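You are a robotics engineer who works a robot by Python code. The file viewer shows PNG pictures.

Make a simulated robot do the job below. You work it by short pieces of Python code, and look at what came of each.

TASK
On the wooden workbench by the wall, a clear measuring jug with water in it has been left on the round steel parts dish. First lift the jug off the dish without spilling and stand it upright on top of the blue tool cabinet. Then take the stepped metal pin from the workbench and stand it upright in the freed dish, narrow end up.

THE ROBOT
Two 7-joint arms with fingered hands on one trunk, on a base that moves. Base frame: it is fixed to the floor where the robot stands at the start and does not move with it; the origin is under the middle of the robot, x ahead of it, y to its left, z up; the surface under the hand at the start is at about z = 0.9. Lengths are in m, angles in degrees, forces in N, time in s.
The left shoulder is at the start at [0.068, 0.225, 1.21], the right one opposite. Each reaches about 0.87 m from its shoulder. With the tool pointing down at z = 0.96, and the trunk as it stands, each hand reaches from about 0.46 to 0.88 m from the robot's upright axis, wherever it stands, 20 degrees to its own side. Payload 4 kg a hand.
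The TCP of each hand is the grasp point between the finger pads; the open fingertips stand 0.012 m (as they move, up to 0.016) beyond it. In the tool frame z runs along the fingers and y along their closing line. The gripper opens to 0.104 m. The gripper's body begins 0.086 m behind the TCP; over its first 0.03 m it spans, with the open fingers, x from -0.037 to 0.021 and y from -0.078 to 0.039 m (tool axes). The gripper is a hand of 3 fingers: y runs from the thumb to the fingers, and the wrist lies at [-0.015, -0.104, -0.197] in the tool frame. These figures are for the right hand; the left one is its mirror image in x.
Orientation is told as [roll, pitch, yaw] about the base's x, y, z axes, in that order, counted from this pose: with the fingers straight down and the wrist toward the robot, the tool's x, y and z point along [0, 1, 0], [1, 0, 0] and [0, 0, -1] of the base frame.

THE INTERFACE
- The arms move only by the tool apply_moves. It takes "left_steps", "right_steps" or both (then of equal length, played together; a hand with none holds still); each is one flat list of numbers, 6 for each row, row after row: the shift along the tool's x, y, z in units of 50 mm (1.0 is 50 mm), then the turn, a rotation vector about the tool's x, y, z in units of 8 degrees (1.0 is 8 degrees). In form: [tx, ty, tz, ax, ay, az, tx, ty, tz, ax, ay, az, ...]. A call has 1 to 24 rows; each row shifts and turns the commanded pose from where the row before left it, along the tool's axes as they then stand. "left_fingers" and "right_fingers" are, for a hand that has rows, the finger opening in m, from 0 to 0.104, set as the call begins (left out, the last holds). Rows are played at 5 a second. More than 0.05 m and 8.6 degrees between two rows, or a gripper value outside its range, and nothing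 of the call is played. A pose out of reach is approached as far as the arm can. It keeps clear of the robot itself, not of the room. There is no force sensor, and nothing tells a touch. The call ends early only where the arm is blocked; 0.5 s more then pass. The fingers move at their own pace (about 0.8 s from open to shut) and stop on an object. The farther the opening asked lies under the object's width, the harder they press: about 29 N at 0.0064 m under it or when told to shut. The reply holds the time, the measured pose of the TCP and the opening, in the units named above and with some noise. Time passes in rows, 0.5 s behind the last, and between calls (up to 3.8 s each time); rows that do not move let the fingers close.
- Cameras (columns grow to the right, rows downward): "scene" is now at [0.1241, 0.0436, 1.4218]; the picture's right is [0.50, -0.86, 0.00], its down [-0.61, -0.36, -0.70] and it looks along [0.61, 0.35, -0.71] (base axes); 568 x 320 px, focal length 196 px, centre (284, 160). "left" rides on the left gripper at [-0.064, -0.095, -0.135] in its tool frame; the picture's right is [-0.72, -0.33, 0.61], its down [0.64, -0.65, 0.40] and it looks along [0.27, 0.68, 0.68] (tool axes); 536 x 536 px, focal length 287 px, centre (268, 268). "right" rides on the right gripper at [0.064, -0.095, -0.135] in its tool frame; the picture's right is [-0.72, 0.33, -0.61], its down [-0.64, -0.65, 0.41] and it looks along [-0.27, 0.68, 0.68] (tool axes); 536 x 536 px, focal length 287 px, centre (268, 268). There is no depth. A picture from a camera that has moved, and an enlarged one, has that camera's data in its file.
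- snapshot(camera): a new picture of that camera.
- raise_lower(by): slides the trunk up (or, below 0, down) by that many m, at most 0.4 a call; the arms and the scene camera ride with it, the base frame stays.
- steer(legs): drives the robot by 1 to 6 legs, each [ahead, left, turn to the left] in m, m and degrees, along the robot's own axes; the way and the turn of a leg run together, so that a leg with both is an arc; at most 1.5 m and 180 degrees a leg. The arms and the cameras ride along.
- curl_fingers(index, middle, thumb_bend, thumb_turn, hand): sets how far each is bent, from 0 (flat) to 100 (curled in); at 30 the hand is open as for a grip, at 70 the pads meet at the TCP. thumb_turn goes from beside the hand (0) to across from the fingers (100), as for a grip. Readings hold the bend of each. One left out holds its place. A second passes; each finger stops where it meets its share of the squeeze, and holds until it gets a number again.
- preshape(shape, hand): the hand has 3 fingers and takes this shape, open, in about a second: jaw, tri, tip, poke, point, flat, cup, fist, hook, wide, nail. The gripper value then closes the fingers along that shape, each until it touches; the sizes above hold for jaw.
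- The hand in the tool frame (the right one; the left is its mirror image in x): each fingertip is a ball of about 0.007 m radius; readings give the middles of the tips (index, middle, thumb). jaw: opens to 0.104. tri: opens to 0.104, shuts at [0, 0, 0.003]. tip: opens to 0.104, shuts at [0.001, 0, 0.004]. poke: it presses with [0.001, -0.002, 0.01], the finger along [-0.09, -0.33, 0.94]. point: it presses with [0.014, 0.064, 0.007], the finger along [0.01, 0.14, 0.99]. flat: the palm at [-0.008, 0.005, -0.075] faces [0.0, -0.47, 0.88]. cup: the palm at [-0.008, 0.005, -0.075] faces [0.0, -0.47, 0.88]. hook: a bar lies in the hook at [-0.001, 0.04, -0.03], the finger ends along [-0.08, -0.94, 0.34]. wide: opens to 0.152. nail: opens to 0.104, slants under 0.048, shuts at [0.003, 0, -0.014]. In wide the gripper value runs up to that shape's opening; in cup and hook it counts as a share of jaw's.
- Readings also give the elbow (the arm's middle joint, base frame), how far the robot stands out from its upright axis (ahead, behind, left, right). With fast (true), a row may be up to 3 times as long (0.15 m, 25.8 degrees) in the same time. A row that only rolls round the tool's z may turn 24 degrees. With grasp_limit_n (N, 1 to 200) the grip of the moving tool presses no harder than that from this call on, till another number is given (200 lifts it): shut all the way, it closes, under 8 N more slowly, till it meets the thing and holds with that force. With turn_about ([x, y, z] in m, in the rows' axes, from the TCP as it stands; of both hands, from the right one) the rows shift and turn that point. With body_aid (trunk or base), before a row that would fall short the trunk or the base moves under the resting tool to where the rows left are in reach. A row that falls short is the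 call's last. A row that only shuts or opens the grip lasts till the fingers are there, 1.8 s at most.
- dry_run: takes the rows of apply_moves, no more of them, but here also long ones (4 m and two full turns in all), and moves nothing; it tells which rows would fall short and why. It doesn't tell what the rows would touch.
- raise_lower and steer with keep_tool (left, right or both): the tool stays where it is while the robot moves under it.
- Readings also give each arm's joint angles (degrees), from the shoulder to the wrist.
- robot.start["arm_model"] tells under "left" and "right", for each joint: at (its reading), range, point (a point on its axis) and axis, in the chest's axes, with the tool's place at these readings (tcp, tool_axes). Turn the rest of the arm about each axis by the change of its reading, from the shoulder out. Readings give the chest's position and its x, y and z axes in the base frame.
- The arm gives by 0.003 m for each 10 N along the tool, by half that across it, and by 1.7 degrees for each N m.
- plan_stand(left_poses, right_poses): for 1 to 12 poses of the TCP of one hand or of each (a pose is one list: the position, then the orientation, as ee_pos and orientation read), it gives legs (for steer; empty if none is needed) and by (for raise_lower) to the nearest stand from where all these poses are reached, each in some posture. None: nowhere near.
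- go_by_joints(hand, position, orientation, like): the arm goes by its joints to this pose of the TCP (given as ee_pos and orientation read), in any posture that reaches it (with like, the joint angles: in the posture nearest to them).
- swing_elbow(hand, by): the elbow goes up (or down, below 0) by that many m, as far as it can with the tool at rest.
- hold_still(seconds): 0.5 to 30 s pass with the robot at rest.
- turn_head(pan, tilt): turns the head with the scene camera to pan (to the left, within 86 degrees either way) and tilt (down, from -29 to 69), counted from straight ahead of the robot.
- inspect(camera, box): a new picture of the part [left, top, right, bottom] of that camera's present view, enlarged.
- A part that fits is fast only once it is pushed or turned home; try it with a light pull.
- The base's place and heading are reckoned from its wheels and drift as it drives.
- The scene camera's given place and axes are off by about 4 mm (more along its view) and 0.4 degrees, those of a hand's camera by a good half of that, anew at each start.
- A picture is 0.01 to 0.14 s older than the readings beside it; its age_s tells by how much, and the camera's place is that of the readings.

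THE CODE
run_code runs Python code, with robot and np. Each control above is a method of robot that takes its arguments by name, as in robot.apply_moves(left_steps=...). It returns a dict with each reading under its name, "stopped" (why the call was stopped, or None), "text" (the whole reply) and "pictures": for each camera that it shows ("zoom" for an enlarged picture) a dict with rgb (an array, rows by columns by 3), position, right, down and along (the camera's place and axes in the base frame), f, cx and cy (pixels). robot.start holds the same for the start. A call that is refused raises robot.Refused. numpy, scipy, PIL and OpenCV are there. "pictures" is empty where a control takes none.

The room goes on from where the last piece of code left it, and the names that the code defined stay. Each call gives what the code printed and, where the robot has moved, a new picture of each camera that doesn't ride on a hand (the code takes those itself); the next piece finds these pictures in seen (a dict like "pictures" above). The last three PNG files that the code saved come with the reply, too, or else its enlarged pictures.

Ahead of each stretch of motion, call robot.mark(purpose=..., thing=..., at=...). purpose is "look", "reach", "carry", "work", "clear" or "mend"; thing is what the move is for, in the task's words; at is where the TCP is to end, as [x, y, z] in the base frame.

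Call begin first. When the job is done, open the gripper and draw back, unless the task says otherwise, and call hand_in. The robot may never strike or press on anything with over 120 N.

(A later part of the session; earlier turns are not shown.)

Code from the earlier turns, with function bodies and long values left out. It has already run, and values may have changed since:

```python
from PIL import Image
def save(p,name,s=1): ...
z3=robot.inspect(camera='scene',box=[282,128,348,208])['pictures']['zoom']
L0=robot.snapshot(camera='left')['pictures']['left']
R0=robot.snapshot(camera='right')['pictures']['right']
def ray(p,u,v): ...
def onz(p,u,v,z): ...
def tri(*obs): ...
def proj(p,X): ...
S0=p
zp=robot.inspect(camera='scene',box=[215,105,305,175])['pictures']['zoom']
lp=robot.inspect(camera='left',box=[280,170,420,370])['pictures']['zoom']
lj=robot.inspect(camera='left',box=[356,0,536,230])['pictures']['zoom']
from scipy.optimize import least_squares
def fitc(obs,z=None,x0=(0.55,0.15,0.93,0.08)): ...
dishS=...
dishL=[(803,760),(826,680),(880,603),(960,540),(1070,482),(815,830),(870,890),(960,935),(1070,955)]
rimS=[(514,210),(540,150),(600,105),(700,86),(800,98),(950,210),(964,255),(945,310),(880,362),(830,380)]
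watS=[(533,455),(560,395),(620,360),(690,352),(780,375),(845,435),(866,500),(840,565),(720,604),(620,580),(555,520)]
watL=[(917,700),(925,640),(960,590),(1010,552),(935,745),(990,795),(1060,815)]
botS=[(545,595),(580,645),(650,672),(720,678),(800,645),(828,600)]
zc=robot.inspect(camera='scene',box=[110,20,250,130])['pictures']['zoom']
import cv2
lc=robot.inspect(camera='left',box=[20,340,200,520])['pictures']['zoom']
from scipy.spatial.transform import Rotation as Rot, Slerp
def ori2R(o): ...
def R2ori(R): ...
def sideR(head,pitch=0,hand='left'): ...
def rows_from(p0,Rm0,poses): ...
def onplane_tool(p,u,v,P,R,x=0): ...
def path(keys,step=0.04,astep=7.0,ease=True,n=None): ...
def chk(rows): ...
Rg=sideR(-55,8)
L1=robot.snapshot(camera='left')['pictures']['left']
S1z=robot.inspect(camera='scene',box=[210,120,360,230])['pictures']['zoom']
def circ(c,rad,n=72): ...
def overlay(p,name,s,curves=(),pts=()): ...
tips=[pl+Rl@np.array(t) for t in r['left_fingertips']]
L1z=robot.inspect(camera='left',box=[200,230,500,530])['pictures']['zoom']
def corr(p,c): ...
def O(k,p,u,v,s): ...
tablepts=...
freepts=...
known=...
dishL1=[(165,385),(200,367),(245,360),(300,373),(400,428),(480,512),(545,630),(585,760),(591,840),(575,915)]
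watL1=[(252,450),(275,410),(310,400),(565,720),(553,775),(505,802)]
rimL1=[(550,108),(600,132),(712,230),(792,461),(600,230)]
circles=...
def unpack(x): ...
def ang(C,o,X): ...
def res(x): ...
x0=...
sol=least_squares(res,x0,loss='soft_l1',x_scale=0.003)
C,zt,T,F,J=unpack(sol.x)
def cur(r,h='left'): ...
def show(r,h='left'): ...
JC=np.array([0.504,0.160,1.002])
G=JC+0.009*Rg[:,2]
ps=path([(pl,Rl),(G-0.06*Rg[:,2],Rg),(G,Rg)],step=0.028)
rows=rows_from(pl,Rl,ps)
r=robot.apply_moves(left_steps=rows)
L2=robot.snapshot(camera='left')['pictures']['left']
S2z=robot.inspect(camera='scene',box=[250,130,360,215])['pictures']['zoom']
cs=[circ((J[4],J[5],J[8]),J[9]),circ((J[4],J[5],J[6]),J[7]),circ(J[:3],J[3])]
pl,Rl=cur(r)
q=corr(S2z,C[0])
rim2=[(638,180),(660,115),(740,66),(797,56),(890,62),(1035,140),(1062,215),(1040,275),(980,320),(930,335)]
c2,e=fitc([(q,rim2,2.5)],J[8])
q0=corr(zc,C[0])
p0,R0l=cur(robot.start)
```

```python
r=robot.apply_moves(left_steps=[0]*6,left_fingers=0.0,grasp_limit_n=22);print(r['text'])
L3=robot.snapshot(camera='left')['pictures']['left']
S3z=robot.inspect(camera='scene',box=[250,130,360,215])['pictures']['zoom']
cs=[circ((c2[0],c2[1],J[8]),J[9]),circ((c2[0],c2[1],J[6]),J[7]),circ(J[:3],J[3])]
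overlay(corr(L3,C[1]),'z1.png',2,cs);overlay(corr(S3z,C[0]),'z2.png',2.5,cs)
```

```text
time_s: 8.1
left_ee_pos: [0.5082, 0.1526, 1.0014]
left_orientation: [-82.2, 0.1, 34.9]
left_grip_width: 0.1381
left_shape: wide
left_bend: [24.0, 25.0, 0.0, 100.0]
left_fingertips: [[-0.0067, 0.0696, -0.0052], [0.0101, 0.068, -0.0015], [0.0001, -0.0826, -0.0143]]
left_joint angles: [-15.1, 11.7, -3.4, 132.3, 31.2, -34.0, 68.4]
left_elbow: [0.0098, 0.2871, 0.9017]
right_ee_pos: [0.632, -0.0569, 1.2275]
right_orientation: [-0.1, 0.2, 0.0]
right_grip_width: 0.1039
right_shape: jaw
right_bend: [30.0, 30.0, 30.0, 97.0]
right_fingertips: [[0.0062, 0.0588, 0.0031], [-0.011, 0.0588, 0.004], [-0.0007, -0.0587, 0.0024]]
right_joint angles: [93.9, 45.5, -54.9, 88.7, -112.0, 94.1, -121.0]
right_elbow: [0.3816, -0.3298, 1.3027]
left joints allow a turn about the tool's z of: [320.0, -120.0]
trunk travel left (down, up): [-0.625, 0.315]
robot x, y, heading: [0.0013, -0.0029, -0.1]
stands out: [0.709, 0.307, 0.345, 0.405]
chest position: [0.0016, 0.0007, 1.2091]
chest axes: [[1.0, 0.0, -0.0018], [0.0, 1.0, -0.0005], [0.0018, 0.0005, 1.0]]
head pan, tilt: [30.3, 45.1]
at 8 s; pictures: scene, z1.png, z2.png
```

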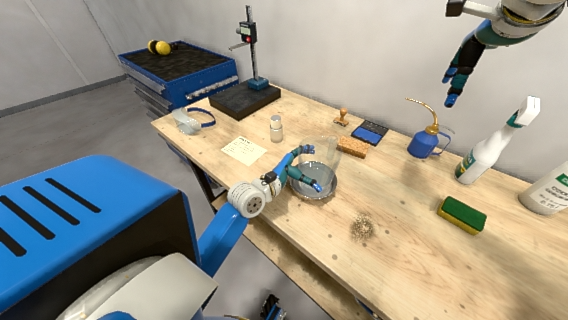

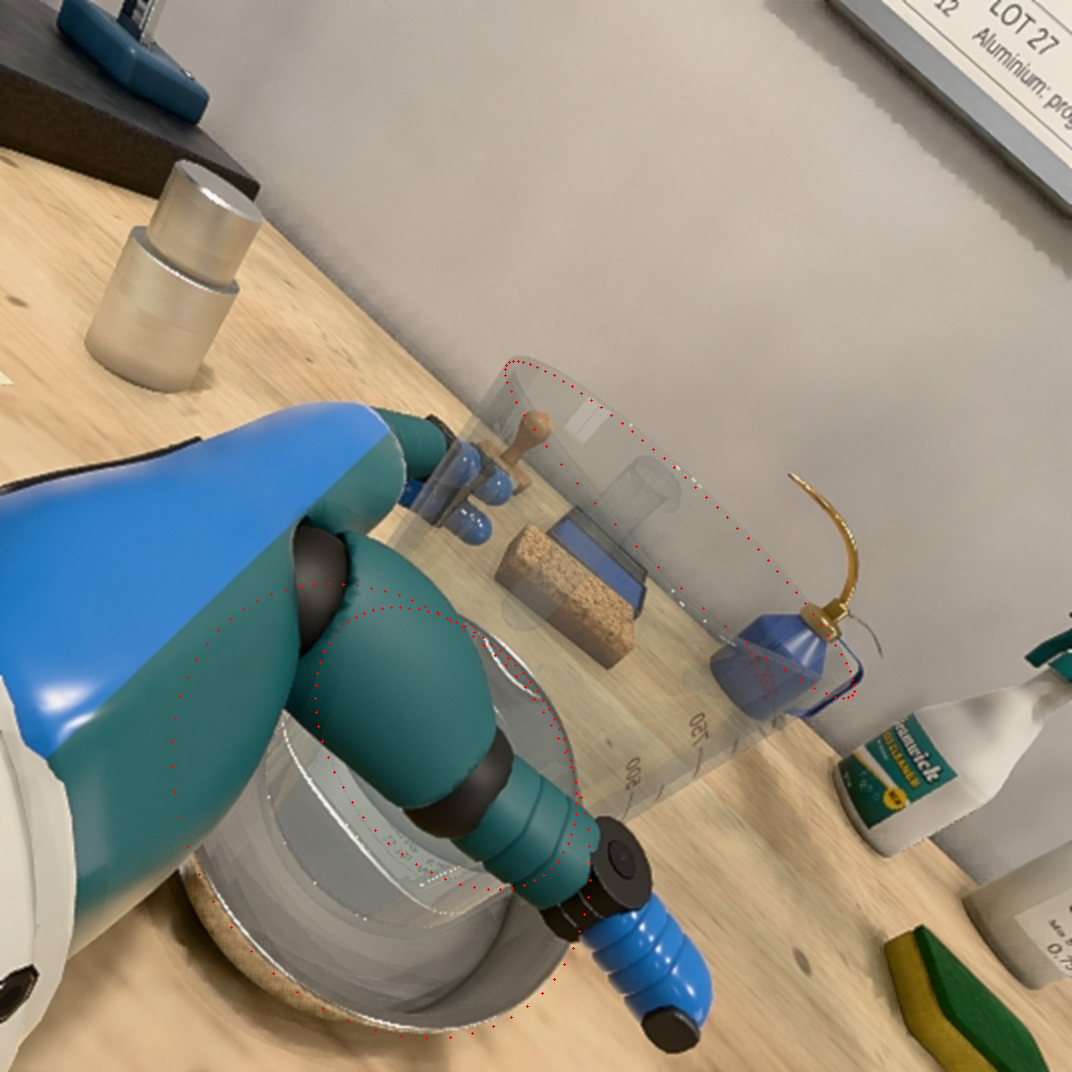

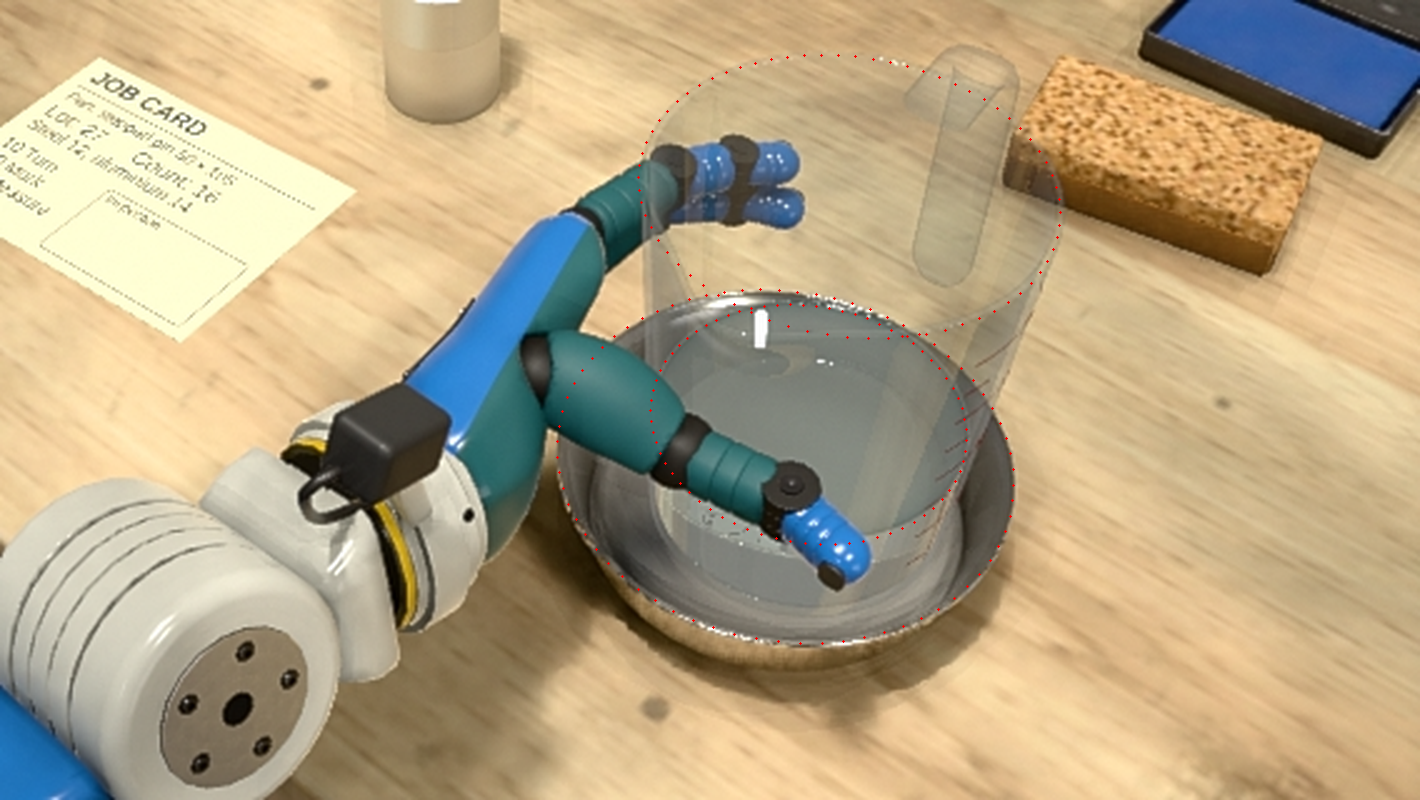

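```python
pl,Rl=cur(r)
qs=corr(S3z,C[0]);ql=corr(L3,C[1])
for a,b in [((537,365),(320,590)),((682,450),(470,790)),((789,505),(600,882)),((845,558),(675,995))]:
    X,e=tri((qs,a[0]/2.5,a[1]/2.5),(ql,b[0]/2,b[1]/2));print((Rl.T@(X-pl)).round(4),e)
za=robot.inspect(camera='scene',box=[285,155,330,200])['pictures']['zoom']
zb=robot.inspect(camera='left',box=[130,160,450,480])['pictures']['zoom']
def enh(p,name,size):
    lab=cv2.cvtColor(np.asarray(p['rgb']).astype('uint8'),cv2.COLOR_RGB2LAB)
    lab[...,0]=cv2.createCLAHE(3,(6,6)).apply(lab[...,0])
    Image.fromarray(cv2.cvtColor(lab,cv2.COLOR_LAB2RGB)).resize(size,Image.LANCZOS).save(name)
enh(za,'z1.png',(1420,800));enh(zb,'z2.png',(1072,1072))
# top view at the grasp height
def ortho(p,z,c,half=0.12,n=900):
    xs=np.linspace(half,-half,n);X,Y=np.meshgrid(xs,xs,indexing='ij')
    uv=proj(p,np.stack([c[0]+X,c[1]+Y,np.full_like(X,z)],-1)).astype('float32')
    return cv2.remap(np.asarray(p['rgb']).astype('uint8'),uv[...,0],uv[...,1],cv2.INTER_CUBIC)
Image.fromarray(ortho(corr(z3,C[0]),1.0589,(0.504,0.16))).save('z3.png')
```

```text
[-0.0183 -0.0354 -0.0978] [0.0004, 0.0004]
[-0.0005 -0.0502 -0.0552] [0.0004, 0.0004]
[-0.0013 -0.0679 -0.0272] [0.0012, 0.0012]
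[-0.0012 -0.0867 -0.0152] [0.0005, 0.0005]
at 8 s; pictures: z1.png, z2.png, z3.png
```

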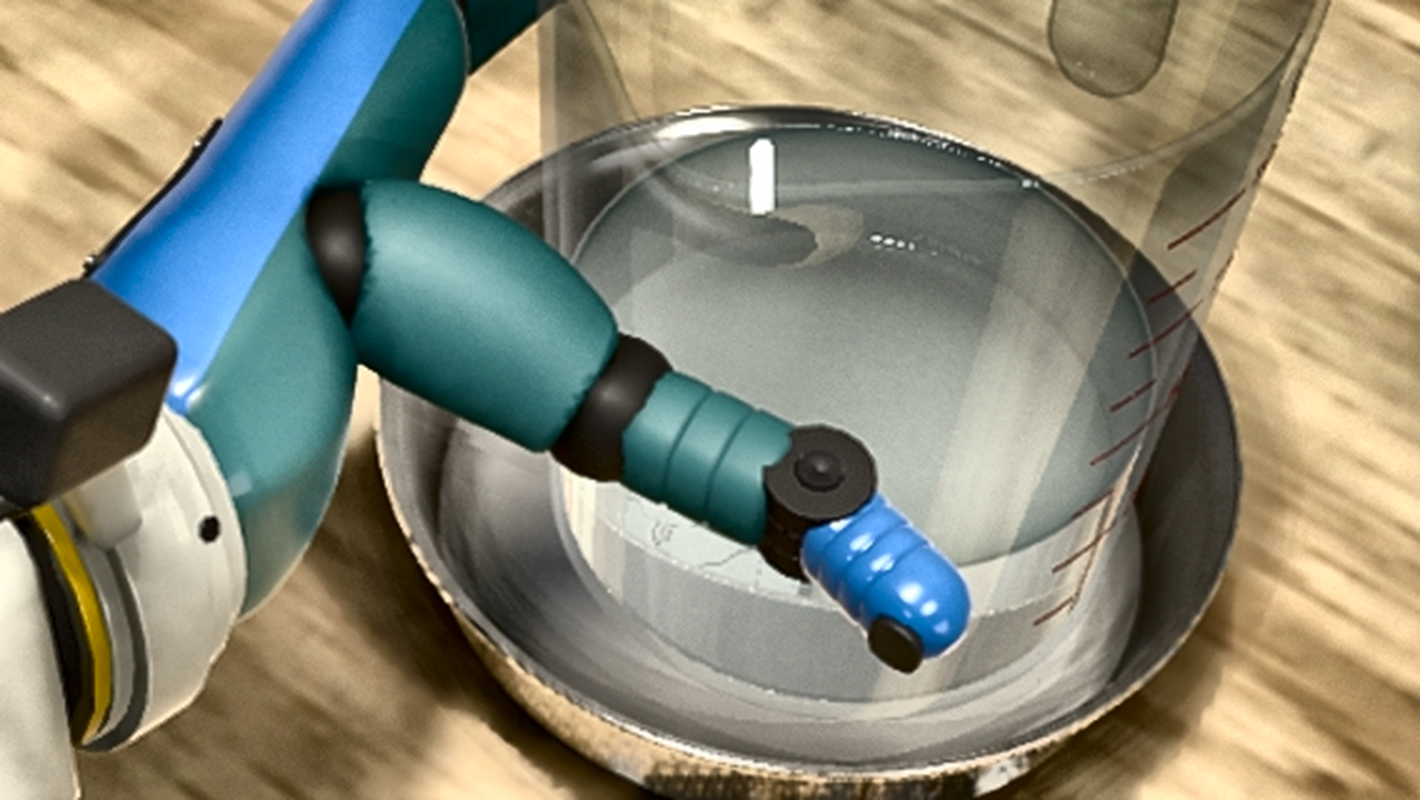

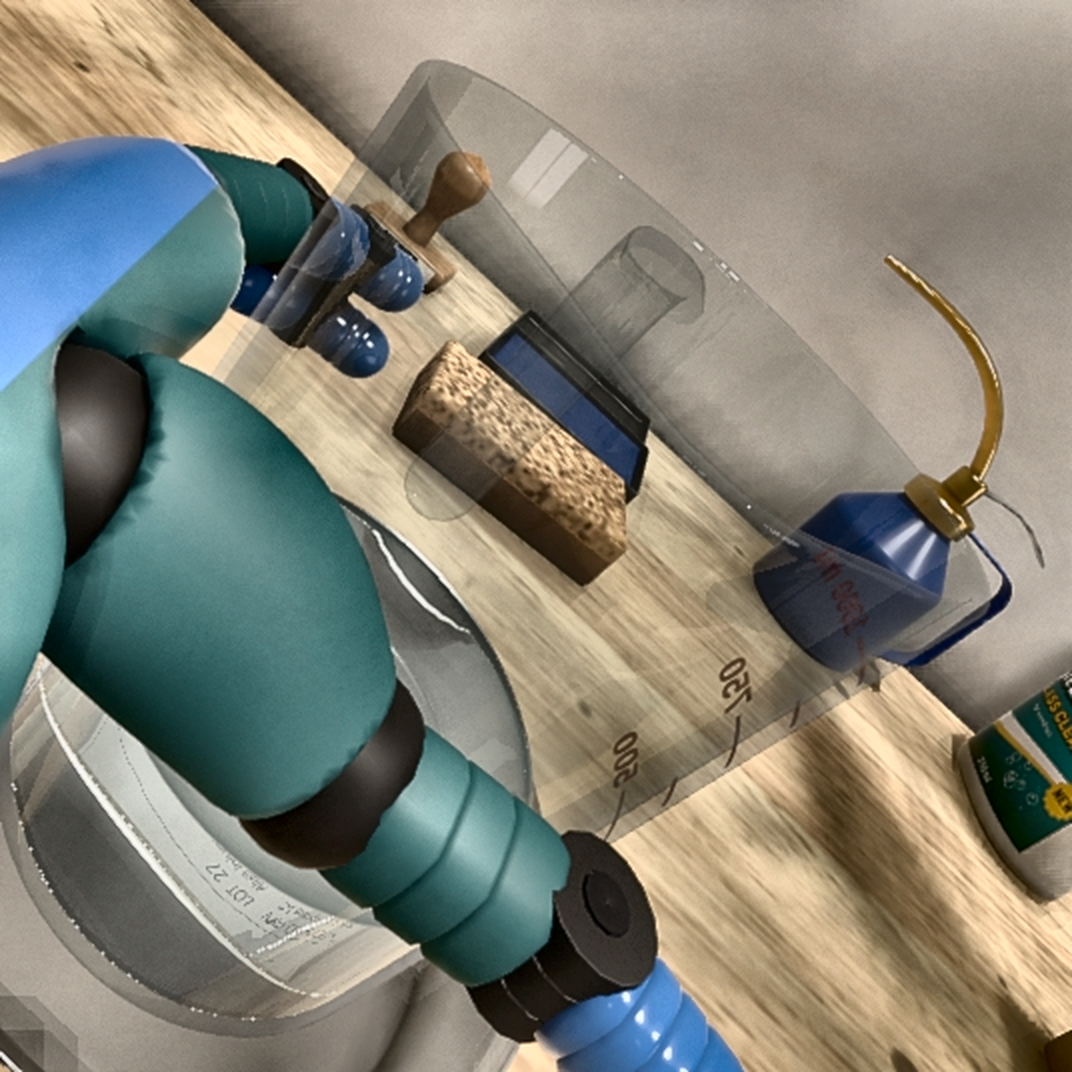

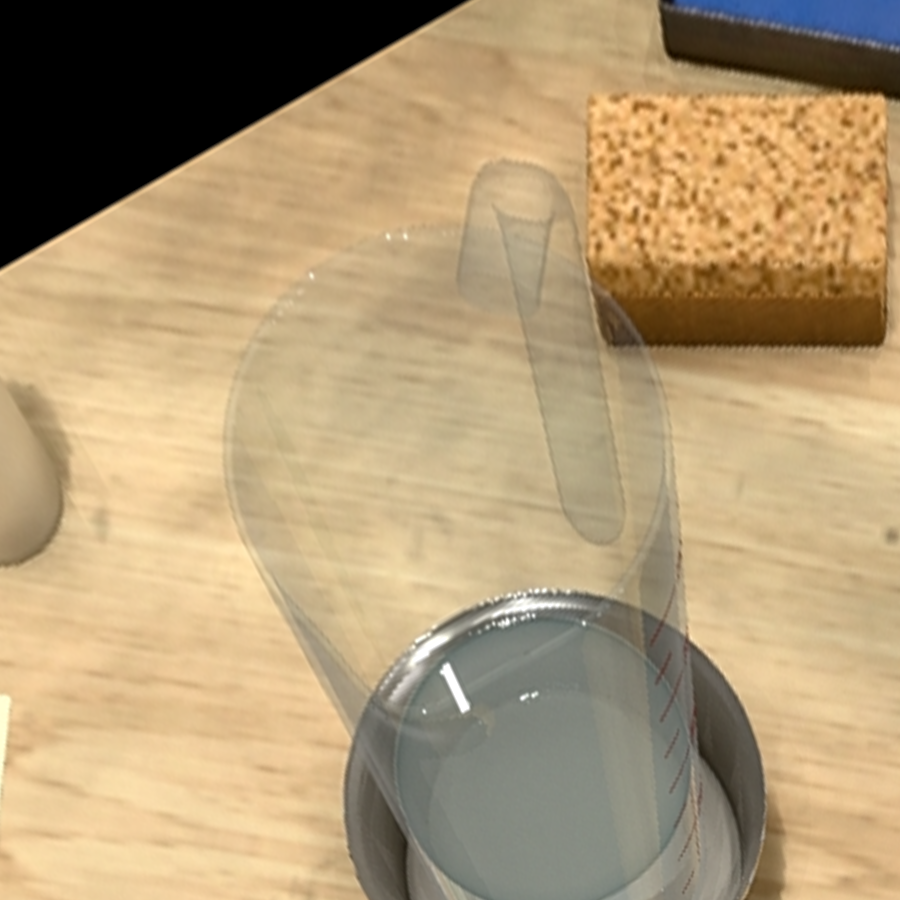

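```python
G2=pl+Rl@np.array([0,-0.003,-0.010]);G2[2]=pl[2]
robot.mark(purpose='mend',thing='measuring jug',at=[float(x) for x in G2])
rows=rows_from(pl,Rl,[(pl+(G2-pl)*0.1,Rl),(pl+(G2-pl)*0.6,Rl),(G2,Rl)])
r=robot.apply_moves(left_steps=rows,left_fingers=0.148);show(r)
r=robot.apply_moves(left_steps=[0]*6,left_fingers=0.0,grasp_limit_n=22);show(r)
L3=robot.snapshot(camera='left')['pictures']['left']
S3z=robot.inspect(camera='scene',box=[250,130,360,215])['pictures']['zoom']
overlay(corr(L3,C[1]),'z1.png',2,cs);overlay(corr(S3z,C[0]),'z2.png',2.5,cs)
```

```text
None {'time_s': 9.2, 'left_ee_pos': [0.5011, 0.1595, 1.0016], 'left_orientation': [-82.3, 0.1, 34.9], 'left_grip_width': 0.1501, 'left_shape': 'wide', 'left_bend': [16.0, 17.0, 0.0, 100.0], 'left_fingertips': [[-0.0066, 0.0801, -0.0137], [0.0113, 0.0812, -0.0113], [0.0001, -0.0826, -0.0143]], 'left_joint angles': [-16.7, 13.1, -2.8, 133.3, 32.8, -33.3, 68.2], 'left_elbow': [0.0006, 0.293, 0.9029], "left joints allow a turn about the tool's z of": [320.0, -120.0], 'robot x, y, heading': [0.0013, -0.0029, -0.1], 'chest position': [0.0018, 0.0005, 1.2091]}
None {'time_s': 12.0, 'left_ee_pos': [0.5016, 0.1597, 1.0014], 'left_orientation': [-82.3, 0.0, 34.9], 'left_grip_width': 0.1151, 'left_shape': 'wide', 'left_bend': [27.0, 27.0, 34.0, 98.0], 'left_fingertips': [[-0.0065, 0.066, -0.0017], [0.0112, 0.0648, 0.0005], [0.0, -0.0544, 0.0029]], 'left_joint angles': [-16.7, 13.2, -2.8, 133.3, 32.9, -33.2, 68.2], 'left_elbow': [0.0006, 0.293, 0.9029], "left joints allow a turn about the tool's z of": [320.0, -120.0], 'robot x, y, heading': [0.0013, -0.0029, -0.1], 'chest position': [0.0017, 0.0006, 1.2091]}
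at 12 s; pictures: scene, z1.png, z2.png
```

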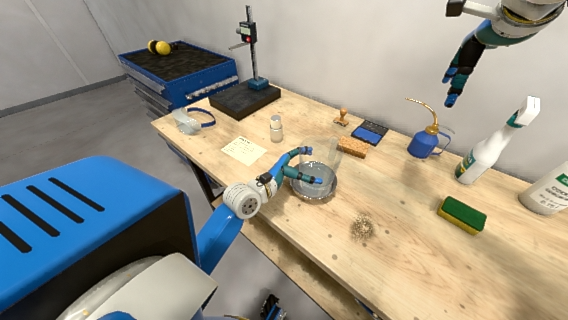

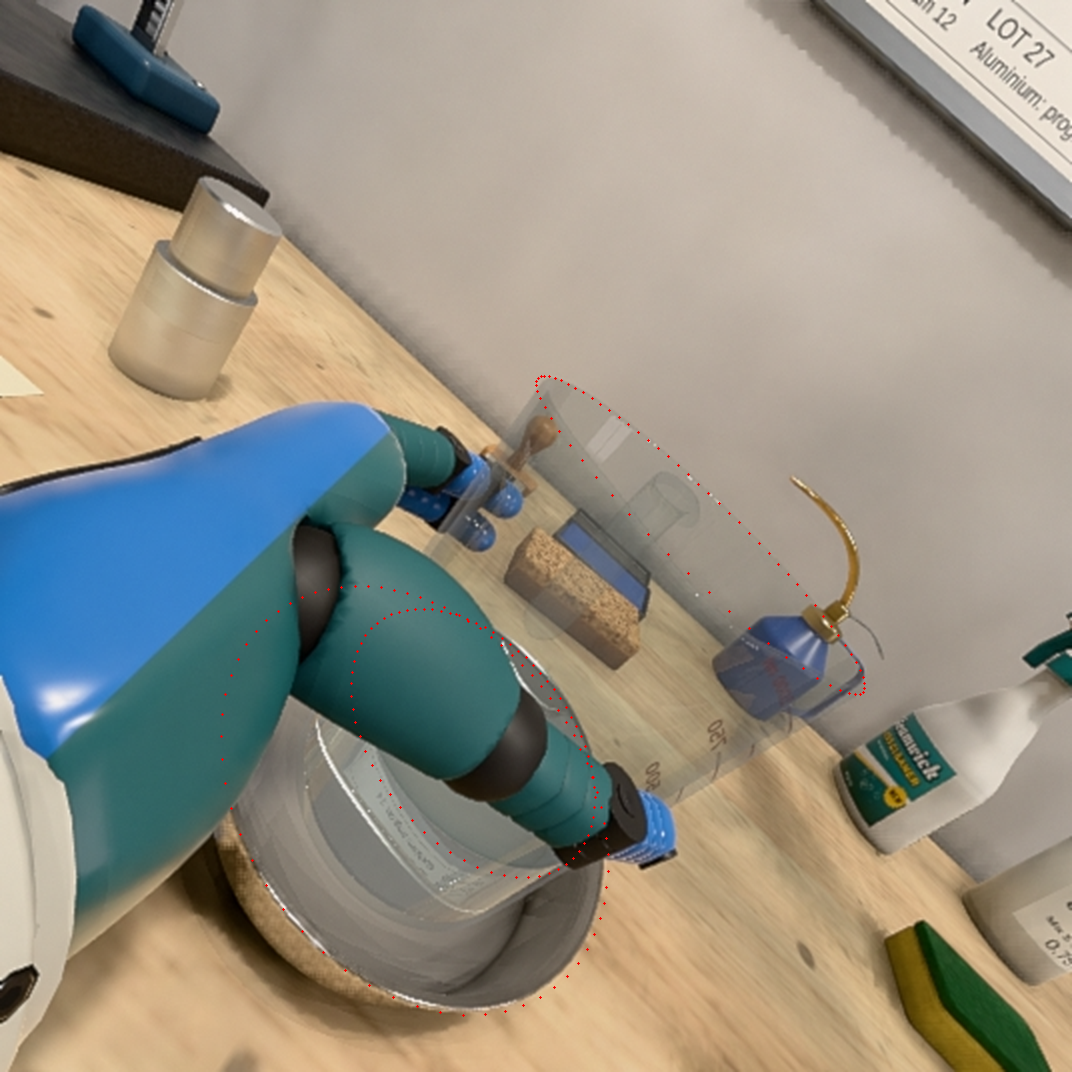

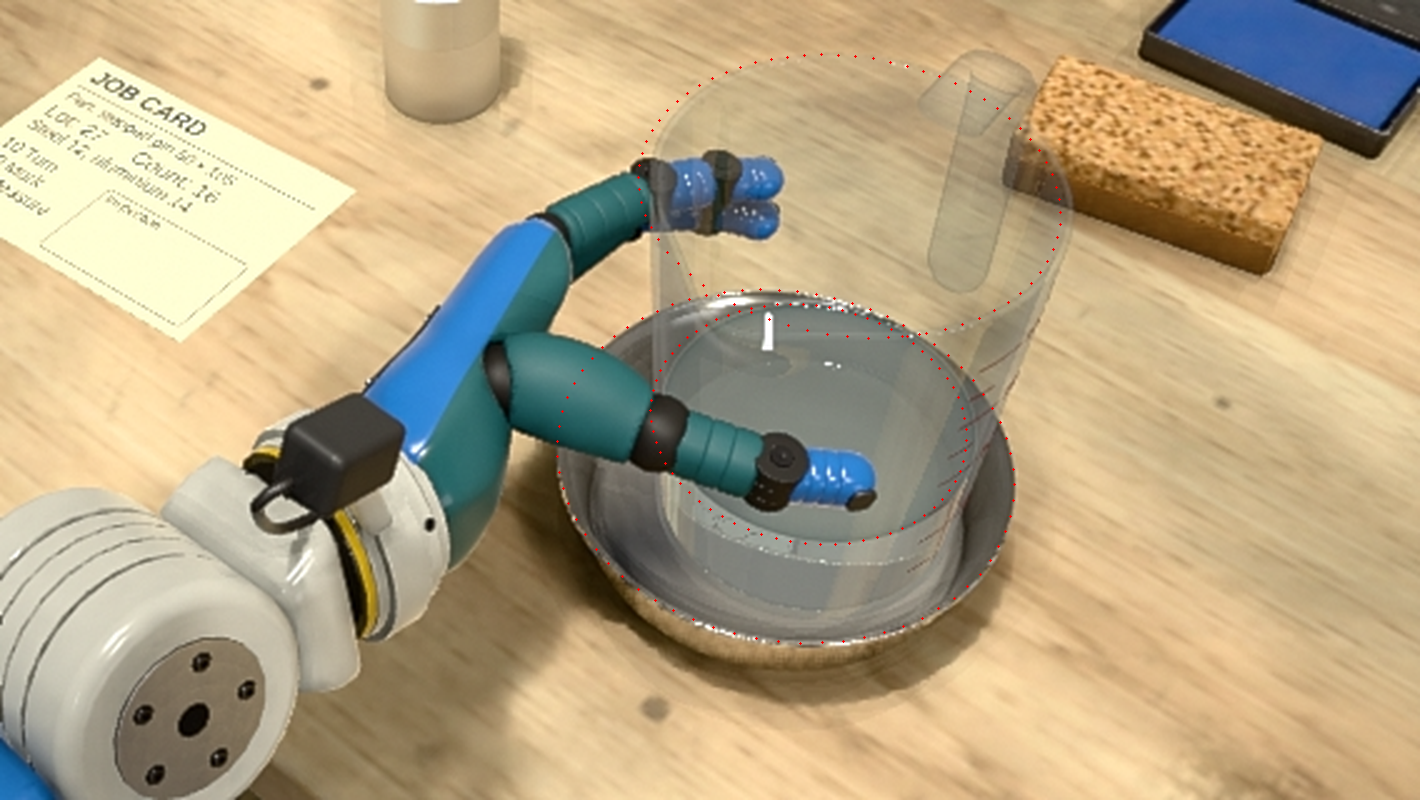

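```python
pl,Rl=cur(r);Pgrasp=pl.copy();Rgrasp=Rl.copy()
robot.mark(purpose='carry',thing='measuring jug',at=[0.53,0.2,1.15])
ps=[(pl+[0,0,dz],Rl) for dz in (0.003,0.009,0.016,0.02)]
r=robot.apply_moves(left_steps=rows_from(pl,Rl,ps));show(r)
L4=robot.snapshot(camera='left')['pictures']['left']
S4z=robot.inspect(camera='scene',box=[250,125,360,210])['pictures']['zoom']
def jugmodel(P,R):
    # jug circles as they were when gripped, carried with the tool
    out=[]
    for z,rad in ((1.0589,0.0598),(0.915,0.048)):
        X=circ((0.5105,0.154,z),rad);out.append((X-Pgrasp)@Rgrasp@R.T+P)
    return out
overlay(corr(L4,C[1]),'z1.png',2,jugmodel(*cur(r)));overlay(corr(S4z,C[0]),'z2.png',2.5,jugmodel(*cur(r)))
```

```text
None {'time_s': 13.2, 'left_ee_pos': [0.5017, 0.1586, 1.0205], 'left_orientation': [-81.9, 0.0, 34.8], 'left_grip_width': 0.1036, 'left_shape': 'wide', 'left_bend': [28.0, 27.0, 36.0, 98.0], 'left_fingertips': [[-0.0064, 0.0642, -0.0003], [0.0117, 0.0634, 0.0008], [0.0017, -0.0553, 0.0022]], 'left_joint angles': [-15.1, 12.1, -1.6, 135.9, 31.3, -37.7, 69.9], 'left_elbow': [0.0117, 0.2913, 0.8995], "left joints allow a turn about the tool's z of": [320.0, -110.0], 'robot x, y, heading': [0.0013, -0.0029, -0.1], 'chest position': [0.0027, 0.0013, 1.2093]}
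at 13 s; pictures: scene, z1.png, z2.png
```

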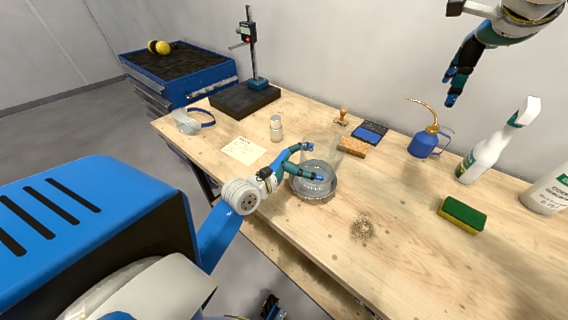

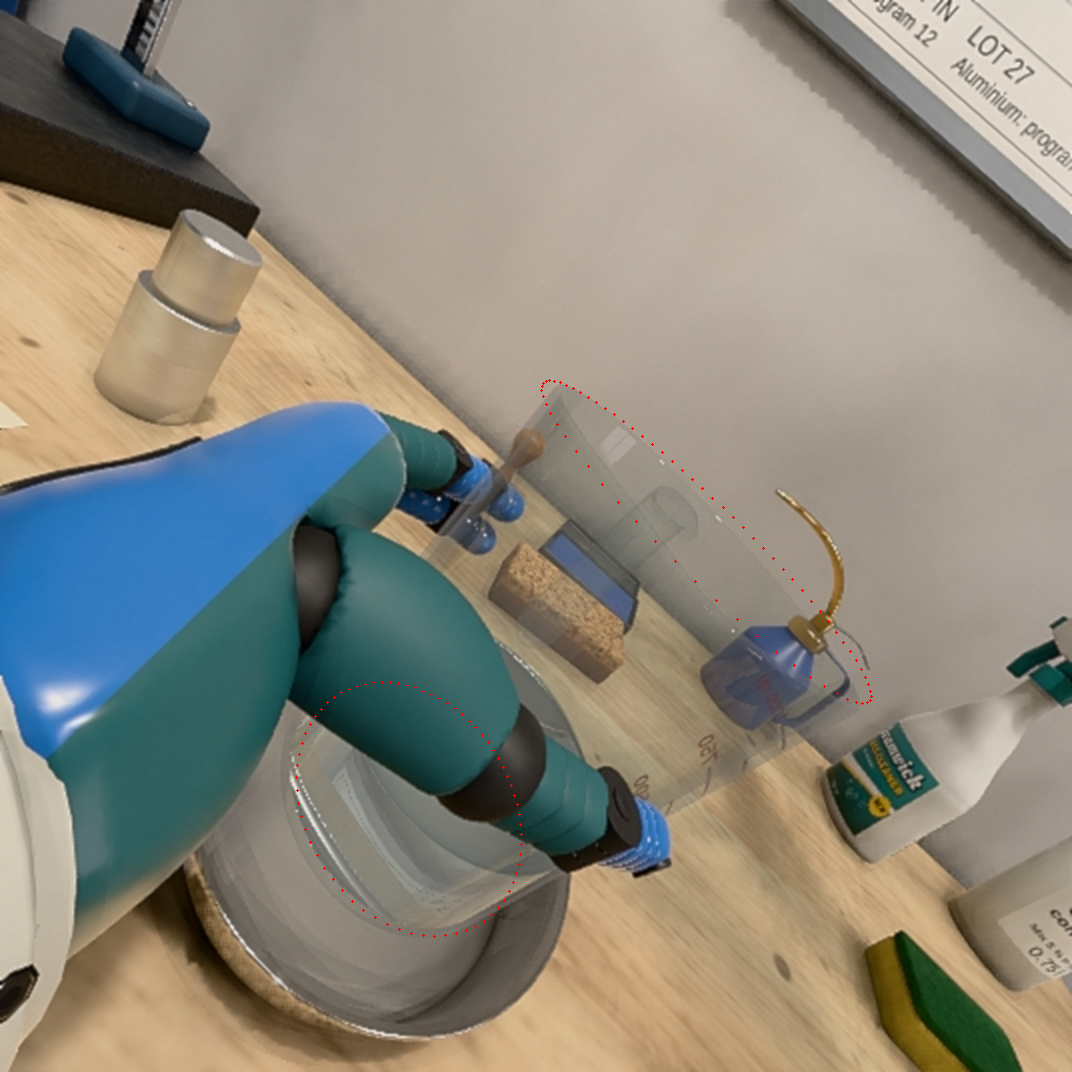

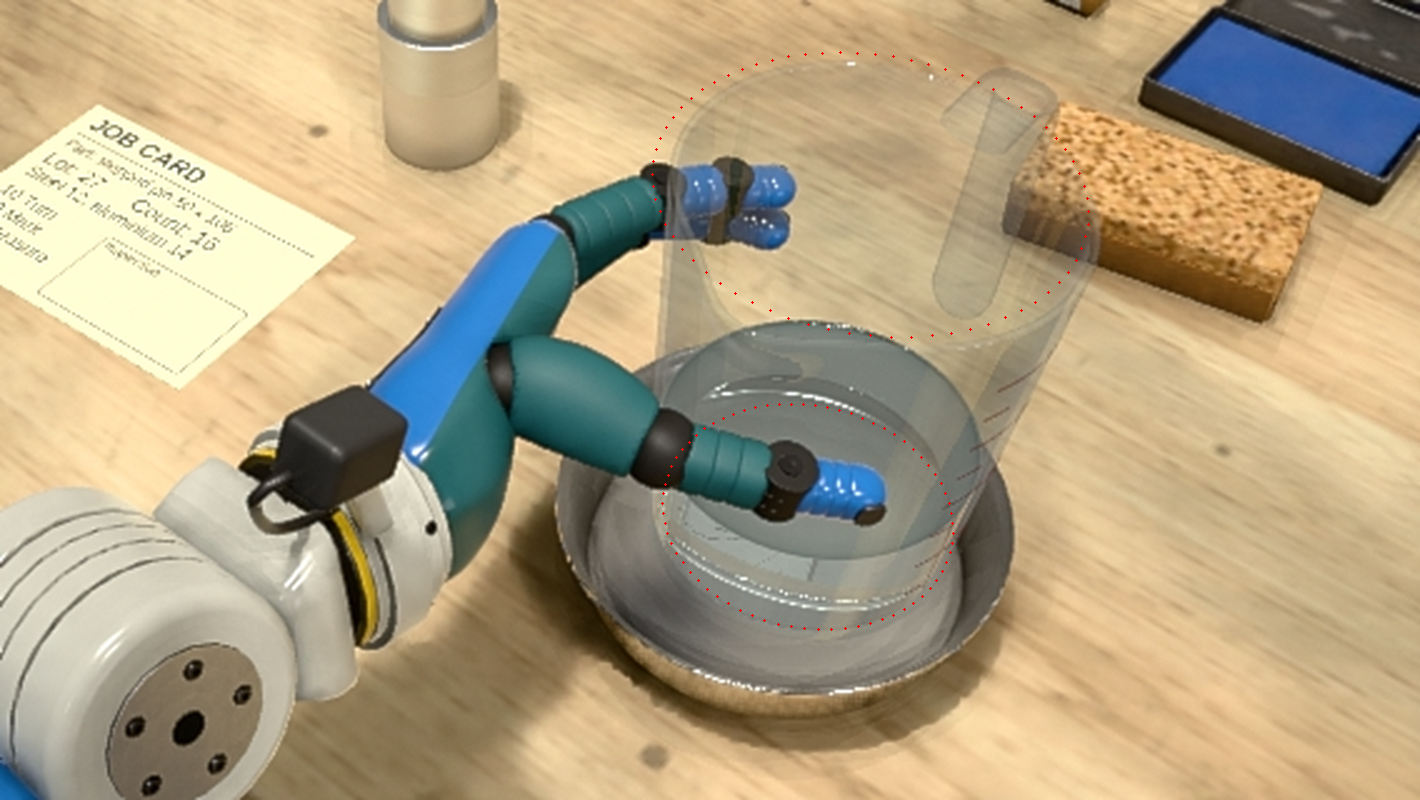

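```python
r=robot.hold_still(seconds=1.5);show(r)
s=robot.snapshot(camera='left');L5=s['pictures']['left']
S5z=robot.inspect(camera='scene',box=[250,125,360,210])['pictures']['zoom']
overlay(corr(L5,C[1]),'z1.png',2,jugmodel(*cur(r)));overlay(corr(S5z,C[0]),'z2.png',2.5,jugmodel(*cur(r)))
```

```text
None {'time_s': 14.7, 'left_ee_pos': [0.5017, 0.1586, 1.0206], 'left_orientation': [-82.0, -0.1, 34.8], 'left_grip_width': 0.1038, 'left_shape': 'wide', 'left_bend': [28.0, 28.0, 36.0, 98.0], 'left_fingertips': [[-0.005, 0.0642, -0.0013], [0.0117, 0.0634, 0.0008], [0.0015, -0.0551, 0.0019]], 'left_joint angles': [-15.1, 12.2, -1.6, 135.9, 31.4, -37.5, 69.8], 'left_elbow': [0.0081, 0.2895, 0.9012], 'robot x, y, heading': [0.0013, -0.0029, -0.1], 'chest position': [0.0027, 0.0013, 1.2093]}
at 15 s; pictures: scene, z1.png, z2.png
```

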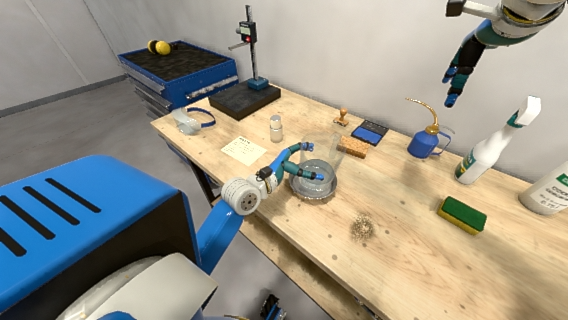

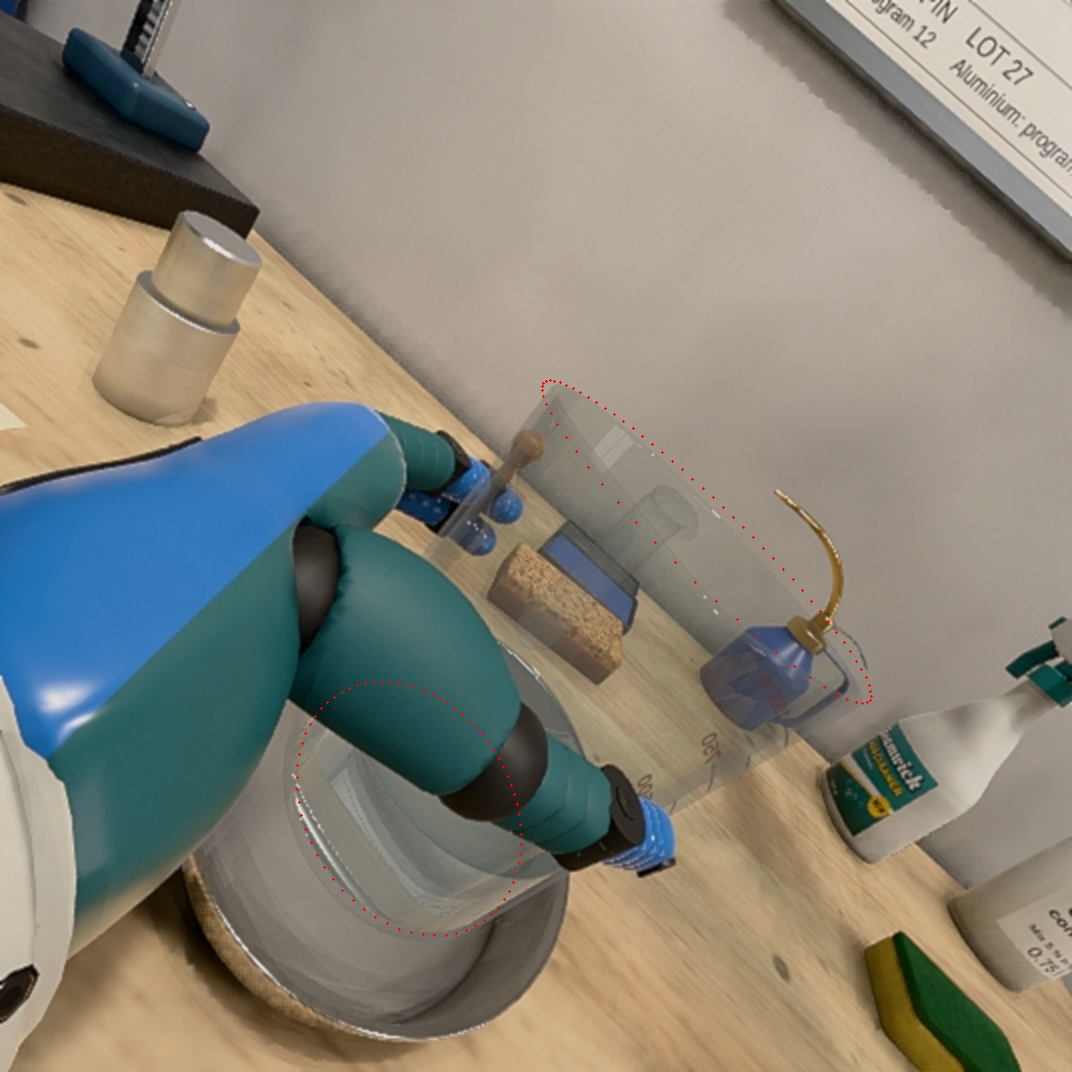

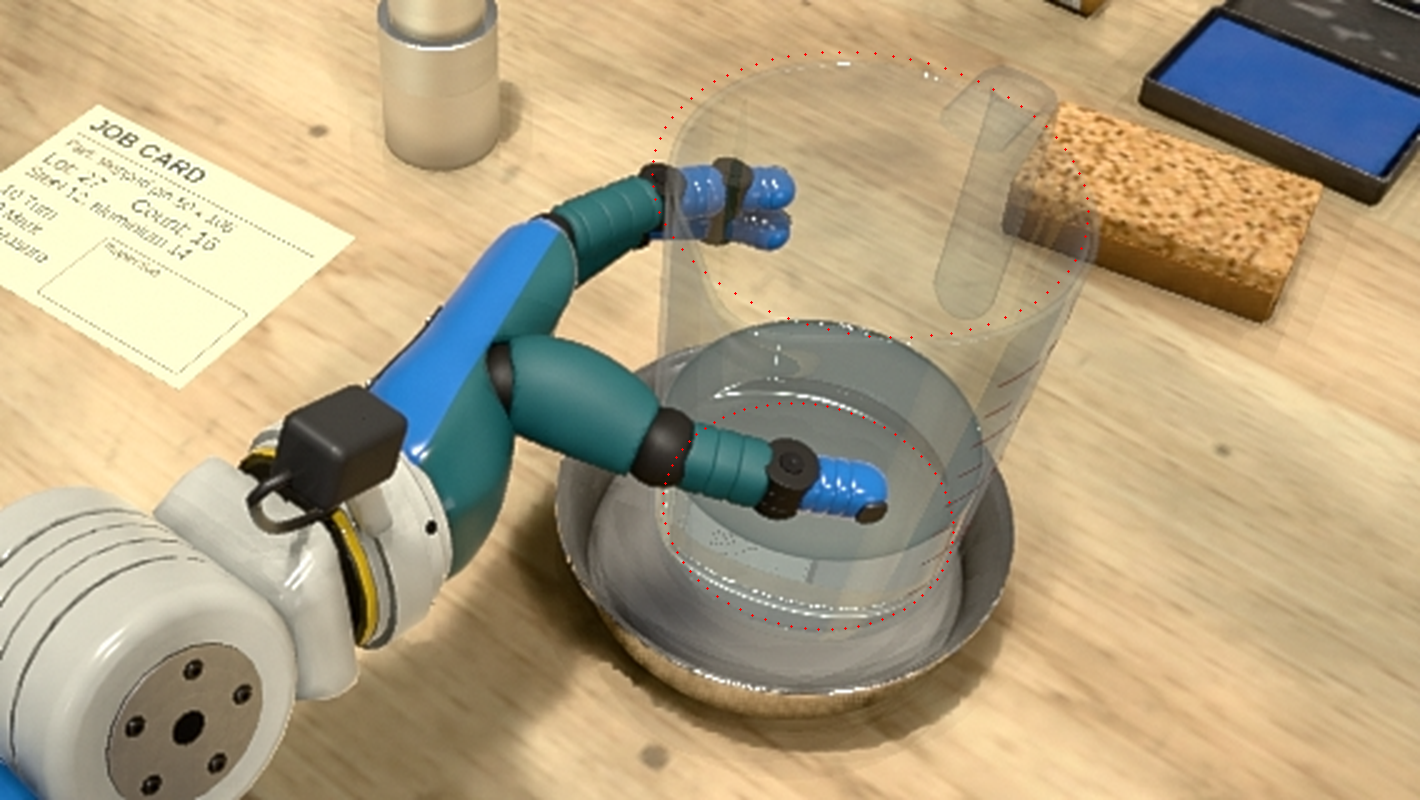

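```python
pl,Rl=cur(r)
def yawR(a,R): return Rot.from_euler('z',a,degrees=True).as_matrix()@R
Pc=np.array([0.51,0.42,1.145]);Rc=yawR(20,Rl)
ps=path([(pl,Rl),(pl+[0.002,0.004,0.05],Rl),(np.array([0.51,0.27,1.135]),yawR(6,Rl)),(Pc,Rc)],step=0.026)
rows=rows_from(pl,Rl,ps);d=robot.dry_run(left_steps=rows)['text'];print(chk(rows),d)
if 'every row is in reach' in d:
    robot.mark(purpose='carry',thing='measuring jug',at=[float(x) for x in Pc])
    r=robot.apply_moves(left_steps=rows);print(r['text'])
    L6=robot.snapshot(camera='left')['pictures']['left']
    S6z=robot.inspect(camera='scene',box=[270,145,360,215])['pictures']['zoom']
    overlay(corr(L6,C[1]),'z1.png',2,jugmodel(*cur(r)));overlay(corr(S6z,C[0]),'z2.png',2.5,[circ(J[:3],J[3])])
    C6=robot.inspect(camera='scene',box=[100,20,290,150])['pictures']['zoom'];overlay(corr(C6,C[0]),'z3.png',2.5,jugmodel(*cur(r)))
```

```text
(15, np.float64(0.0289), np.float64(2.3)) every row is in reach
left fingertips at the last pose, as now bent (base frame): [[0.546, 0.473, 1.151], [0.546, 0.473, 1.134], [0.479, 0.374, 1.144]]
time_s: 18.6
left_ee_pos: [0.5109, 0.4196, 1.1446]
left_orientation: [-82.2, -0.1, 55.0]
left_grip_width: 0.1043
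left_shape: wide
left_bend: [28.0, 28.0, 36.0, 98.0]
left_fingertips: [[-0.005, 0.0642, -0.0013], [0.0117, 0.0634, 0.0008], [0.0015, -0.0551, 0.0019]]
left_joint angles: [-5.0, 27.1, 38.1, 132.4, 48.0, -55.5, 78.9]
left_elbow: [0.0657, 0.3876, 0.9321]
right_ee_pos: [0.6339, -0.0557, 1.2269]
right_orientation: [-0.1, 0.2, 0.0]
right_grip_width: 0.1039
right_shape: jaw
right_bend: [30.0, 30.0, 30.0, 97.0]
right_fingertips: [[0.0062, 0.0588, 0.0031], [-0.011, 0.0588, 0.004], [-0.0007, -0.0587, 0.0024]]
right_joint angles: [93.9, 45.6, -54.9, 88.9, -111.9, 94.1, -121.0]
right_elbow: [0.3816, -0.3298, 1.3027]
left joints allow a turn about the tool's z of: [30.0, -110.0]
trunk travel left (down, up): [-0.625, 0.315]
robot x, y, heading: [0.0013, -0.0029, -0.1]
stands out: [0.71, 0.307, 0.512, 0.404]
chest position: [0.0037, 0.0016, 1.2089]
chest axes: [[1.0, 0.0, -0.0029], [0.0, 1.0, -0.0017], [0.0029, 0.0017, 1.0]]
head pan, tilt: [30.3, 45.1]
at 19 s; pictures: scene, z1.png, z2.png, z3.png
```

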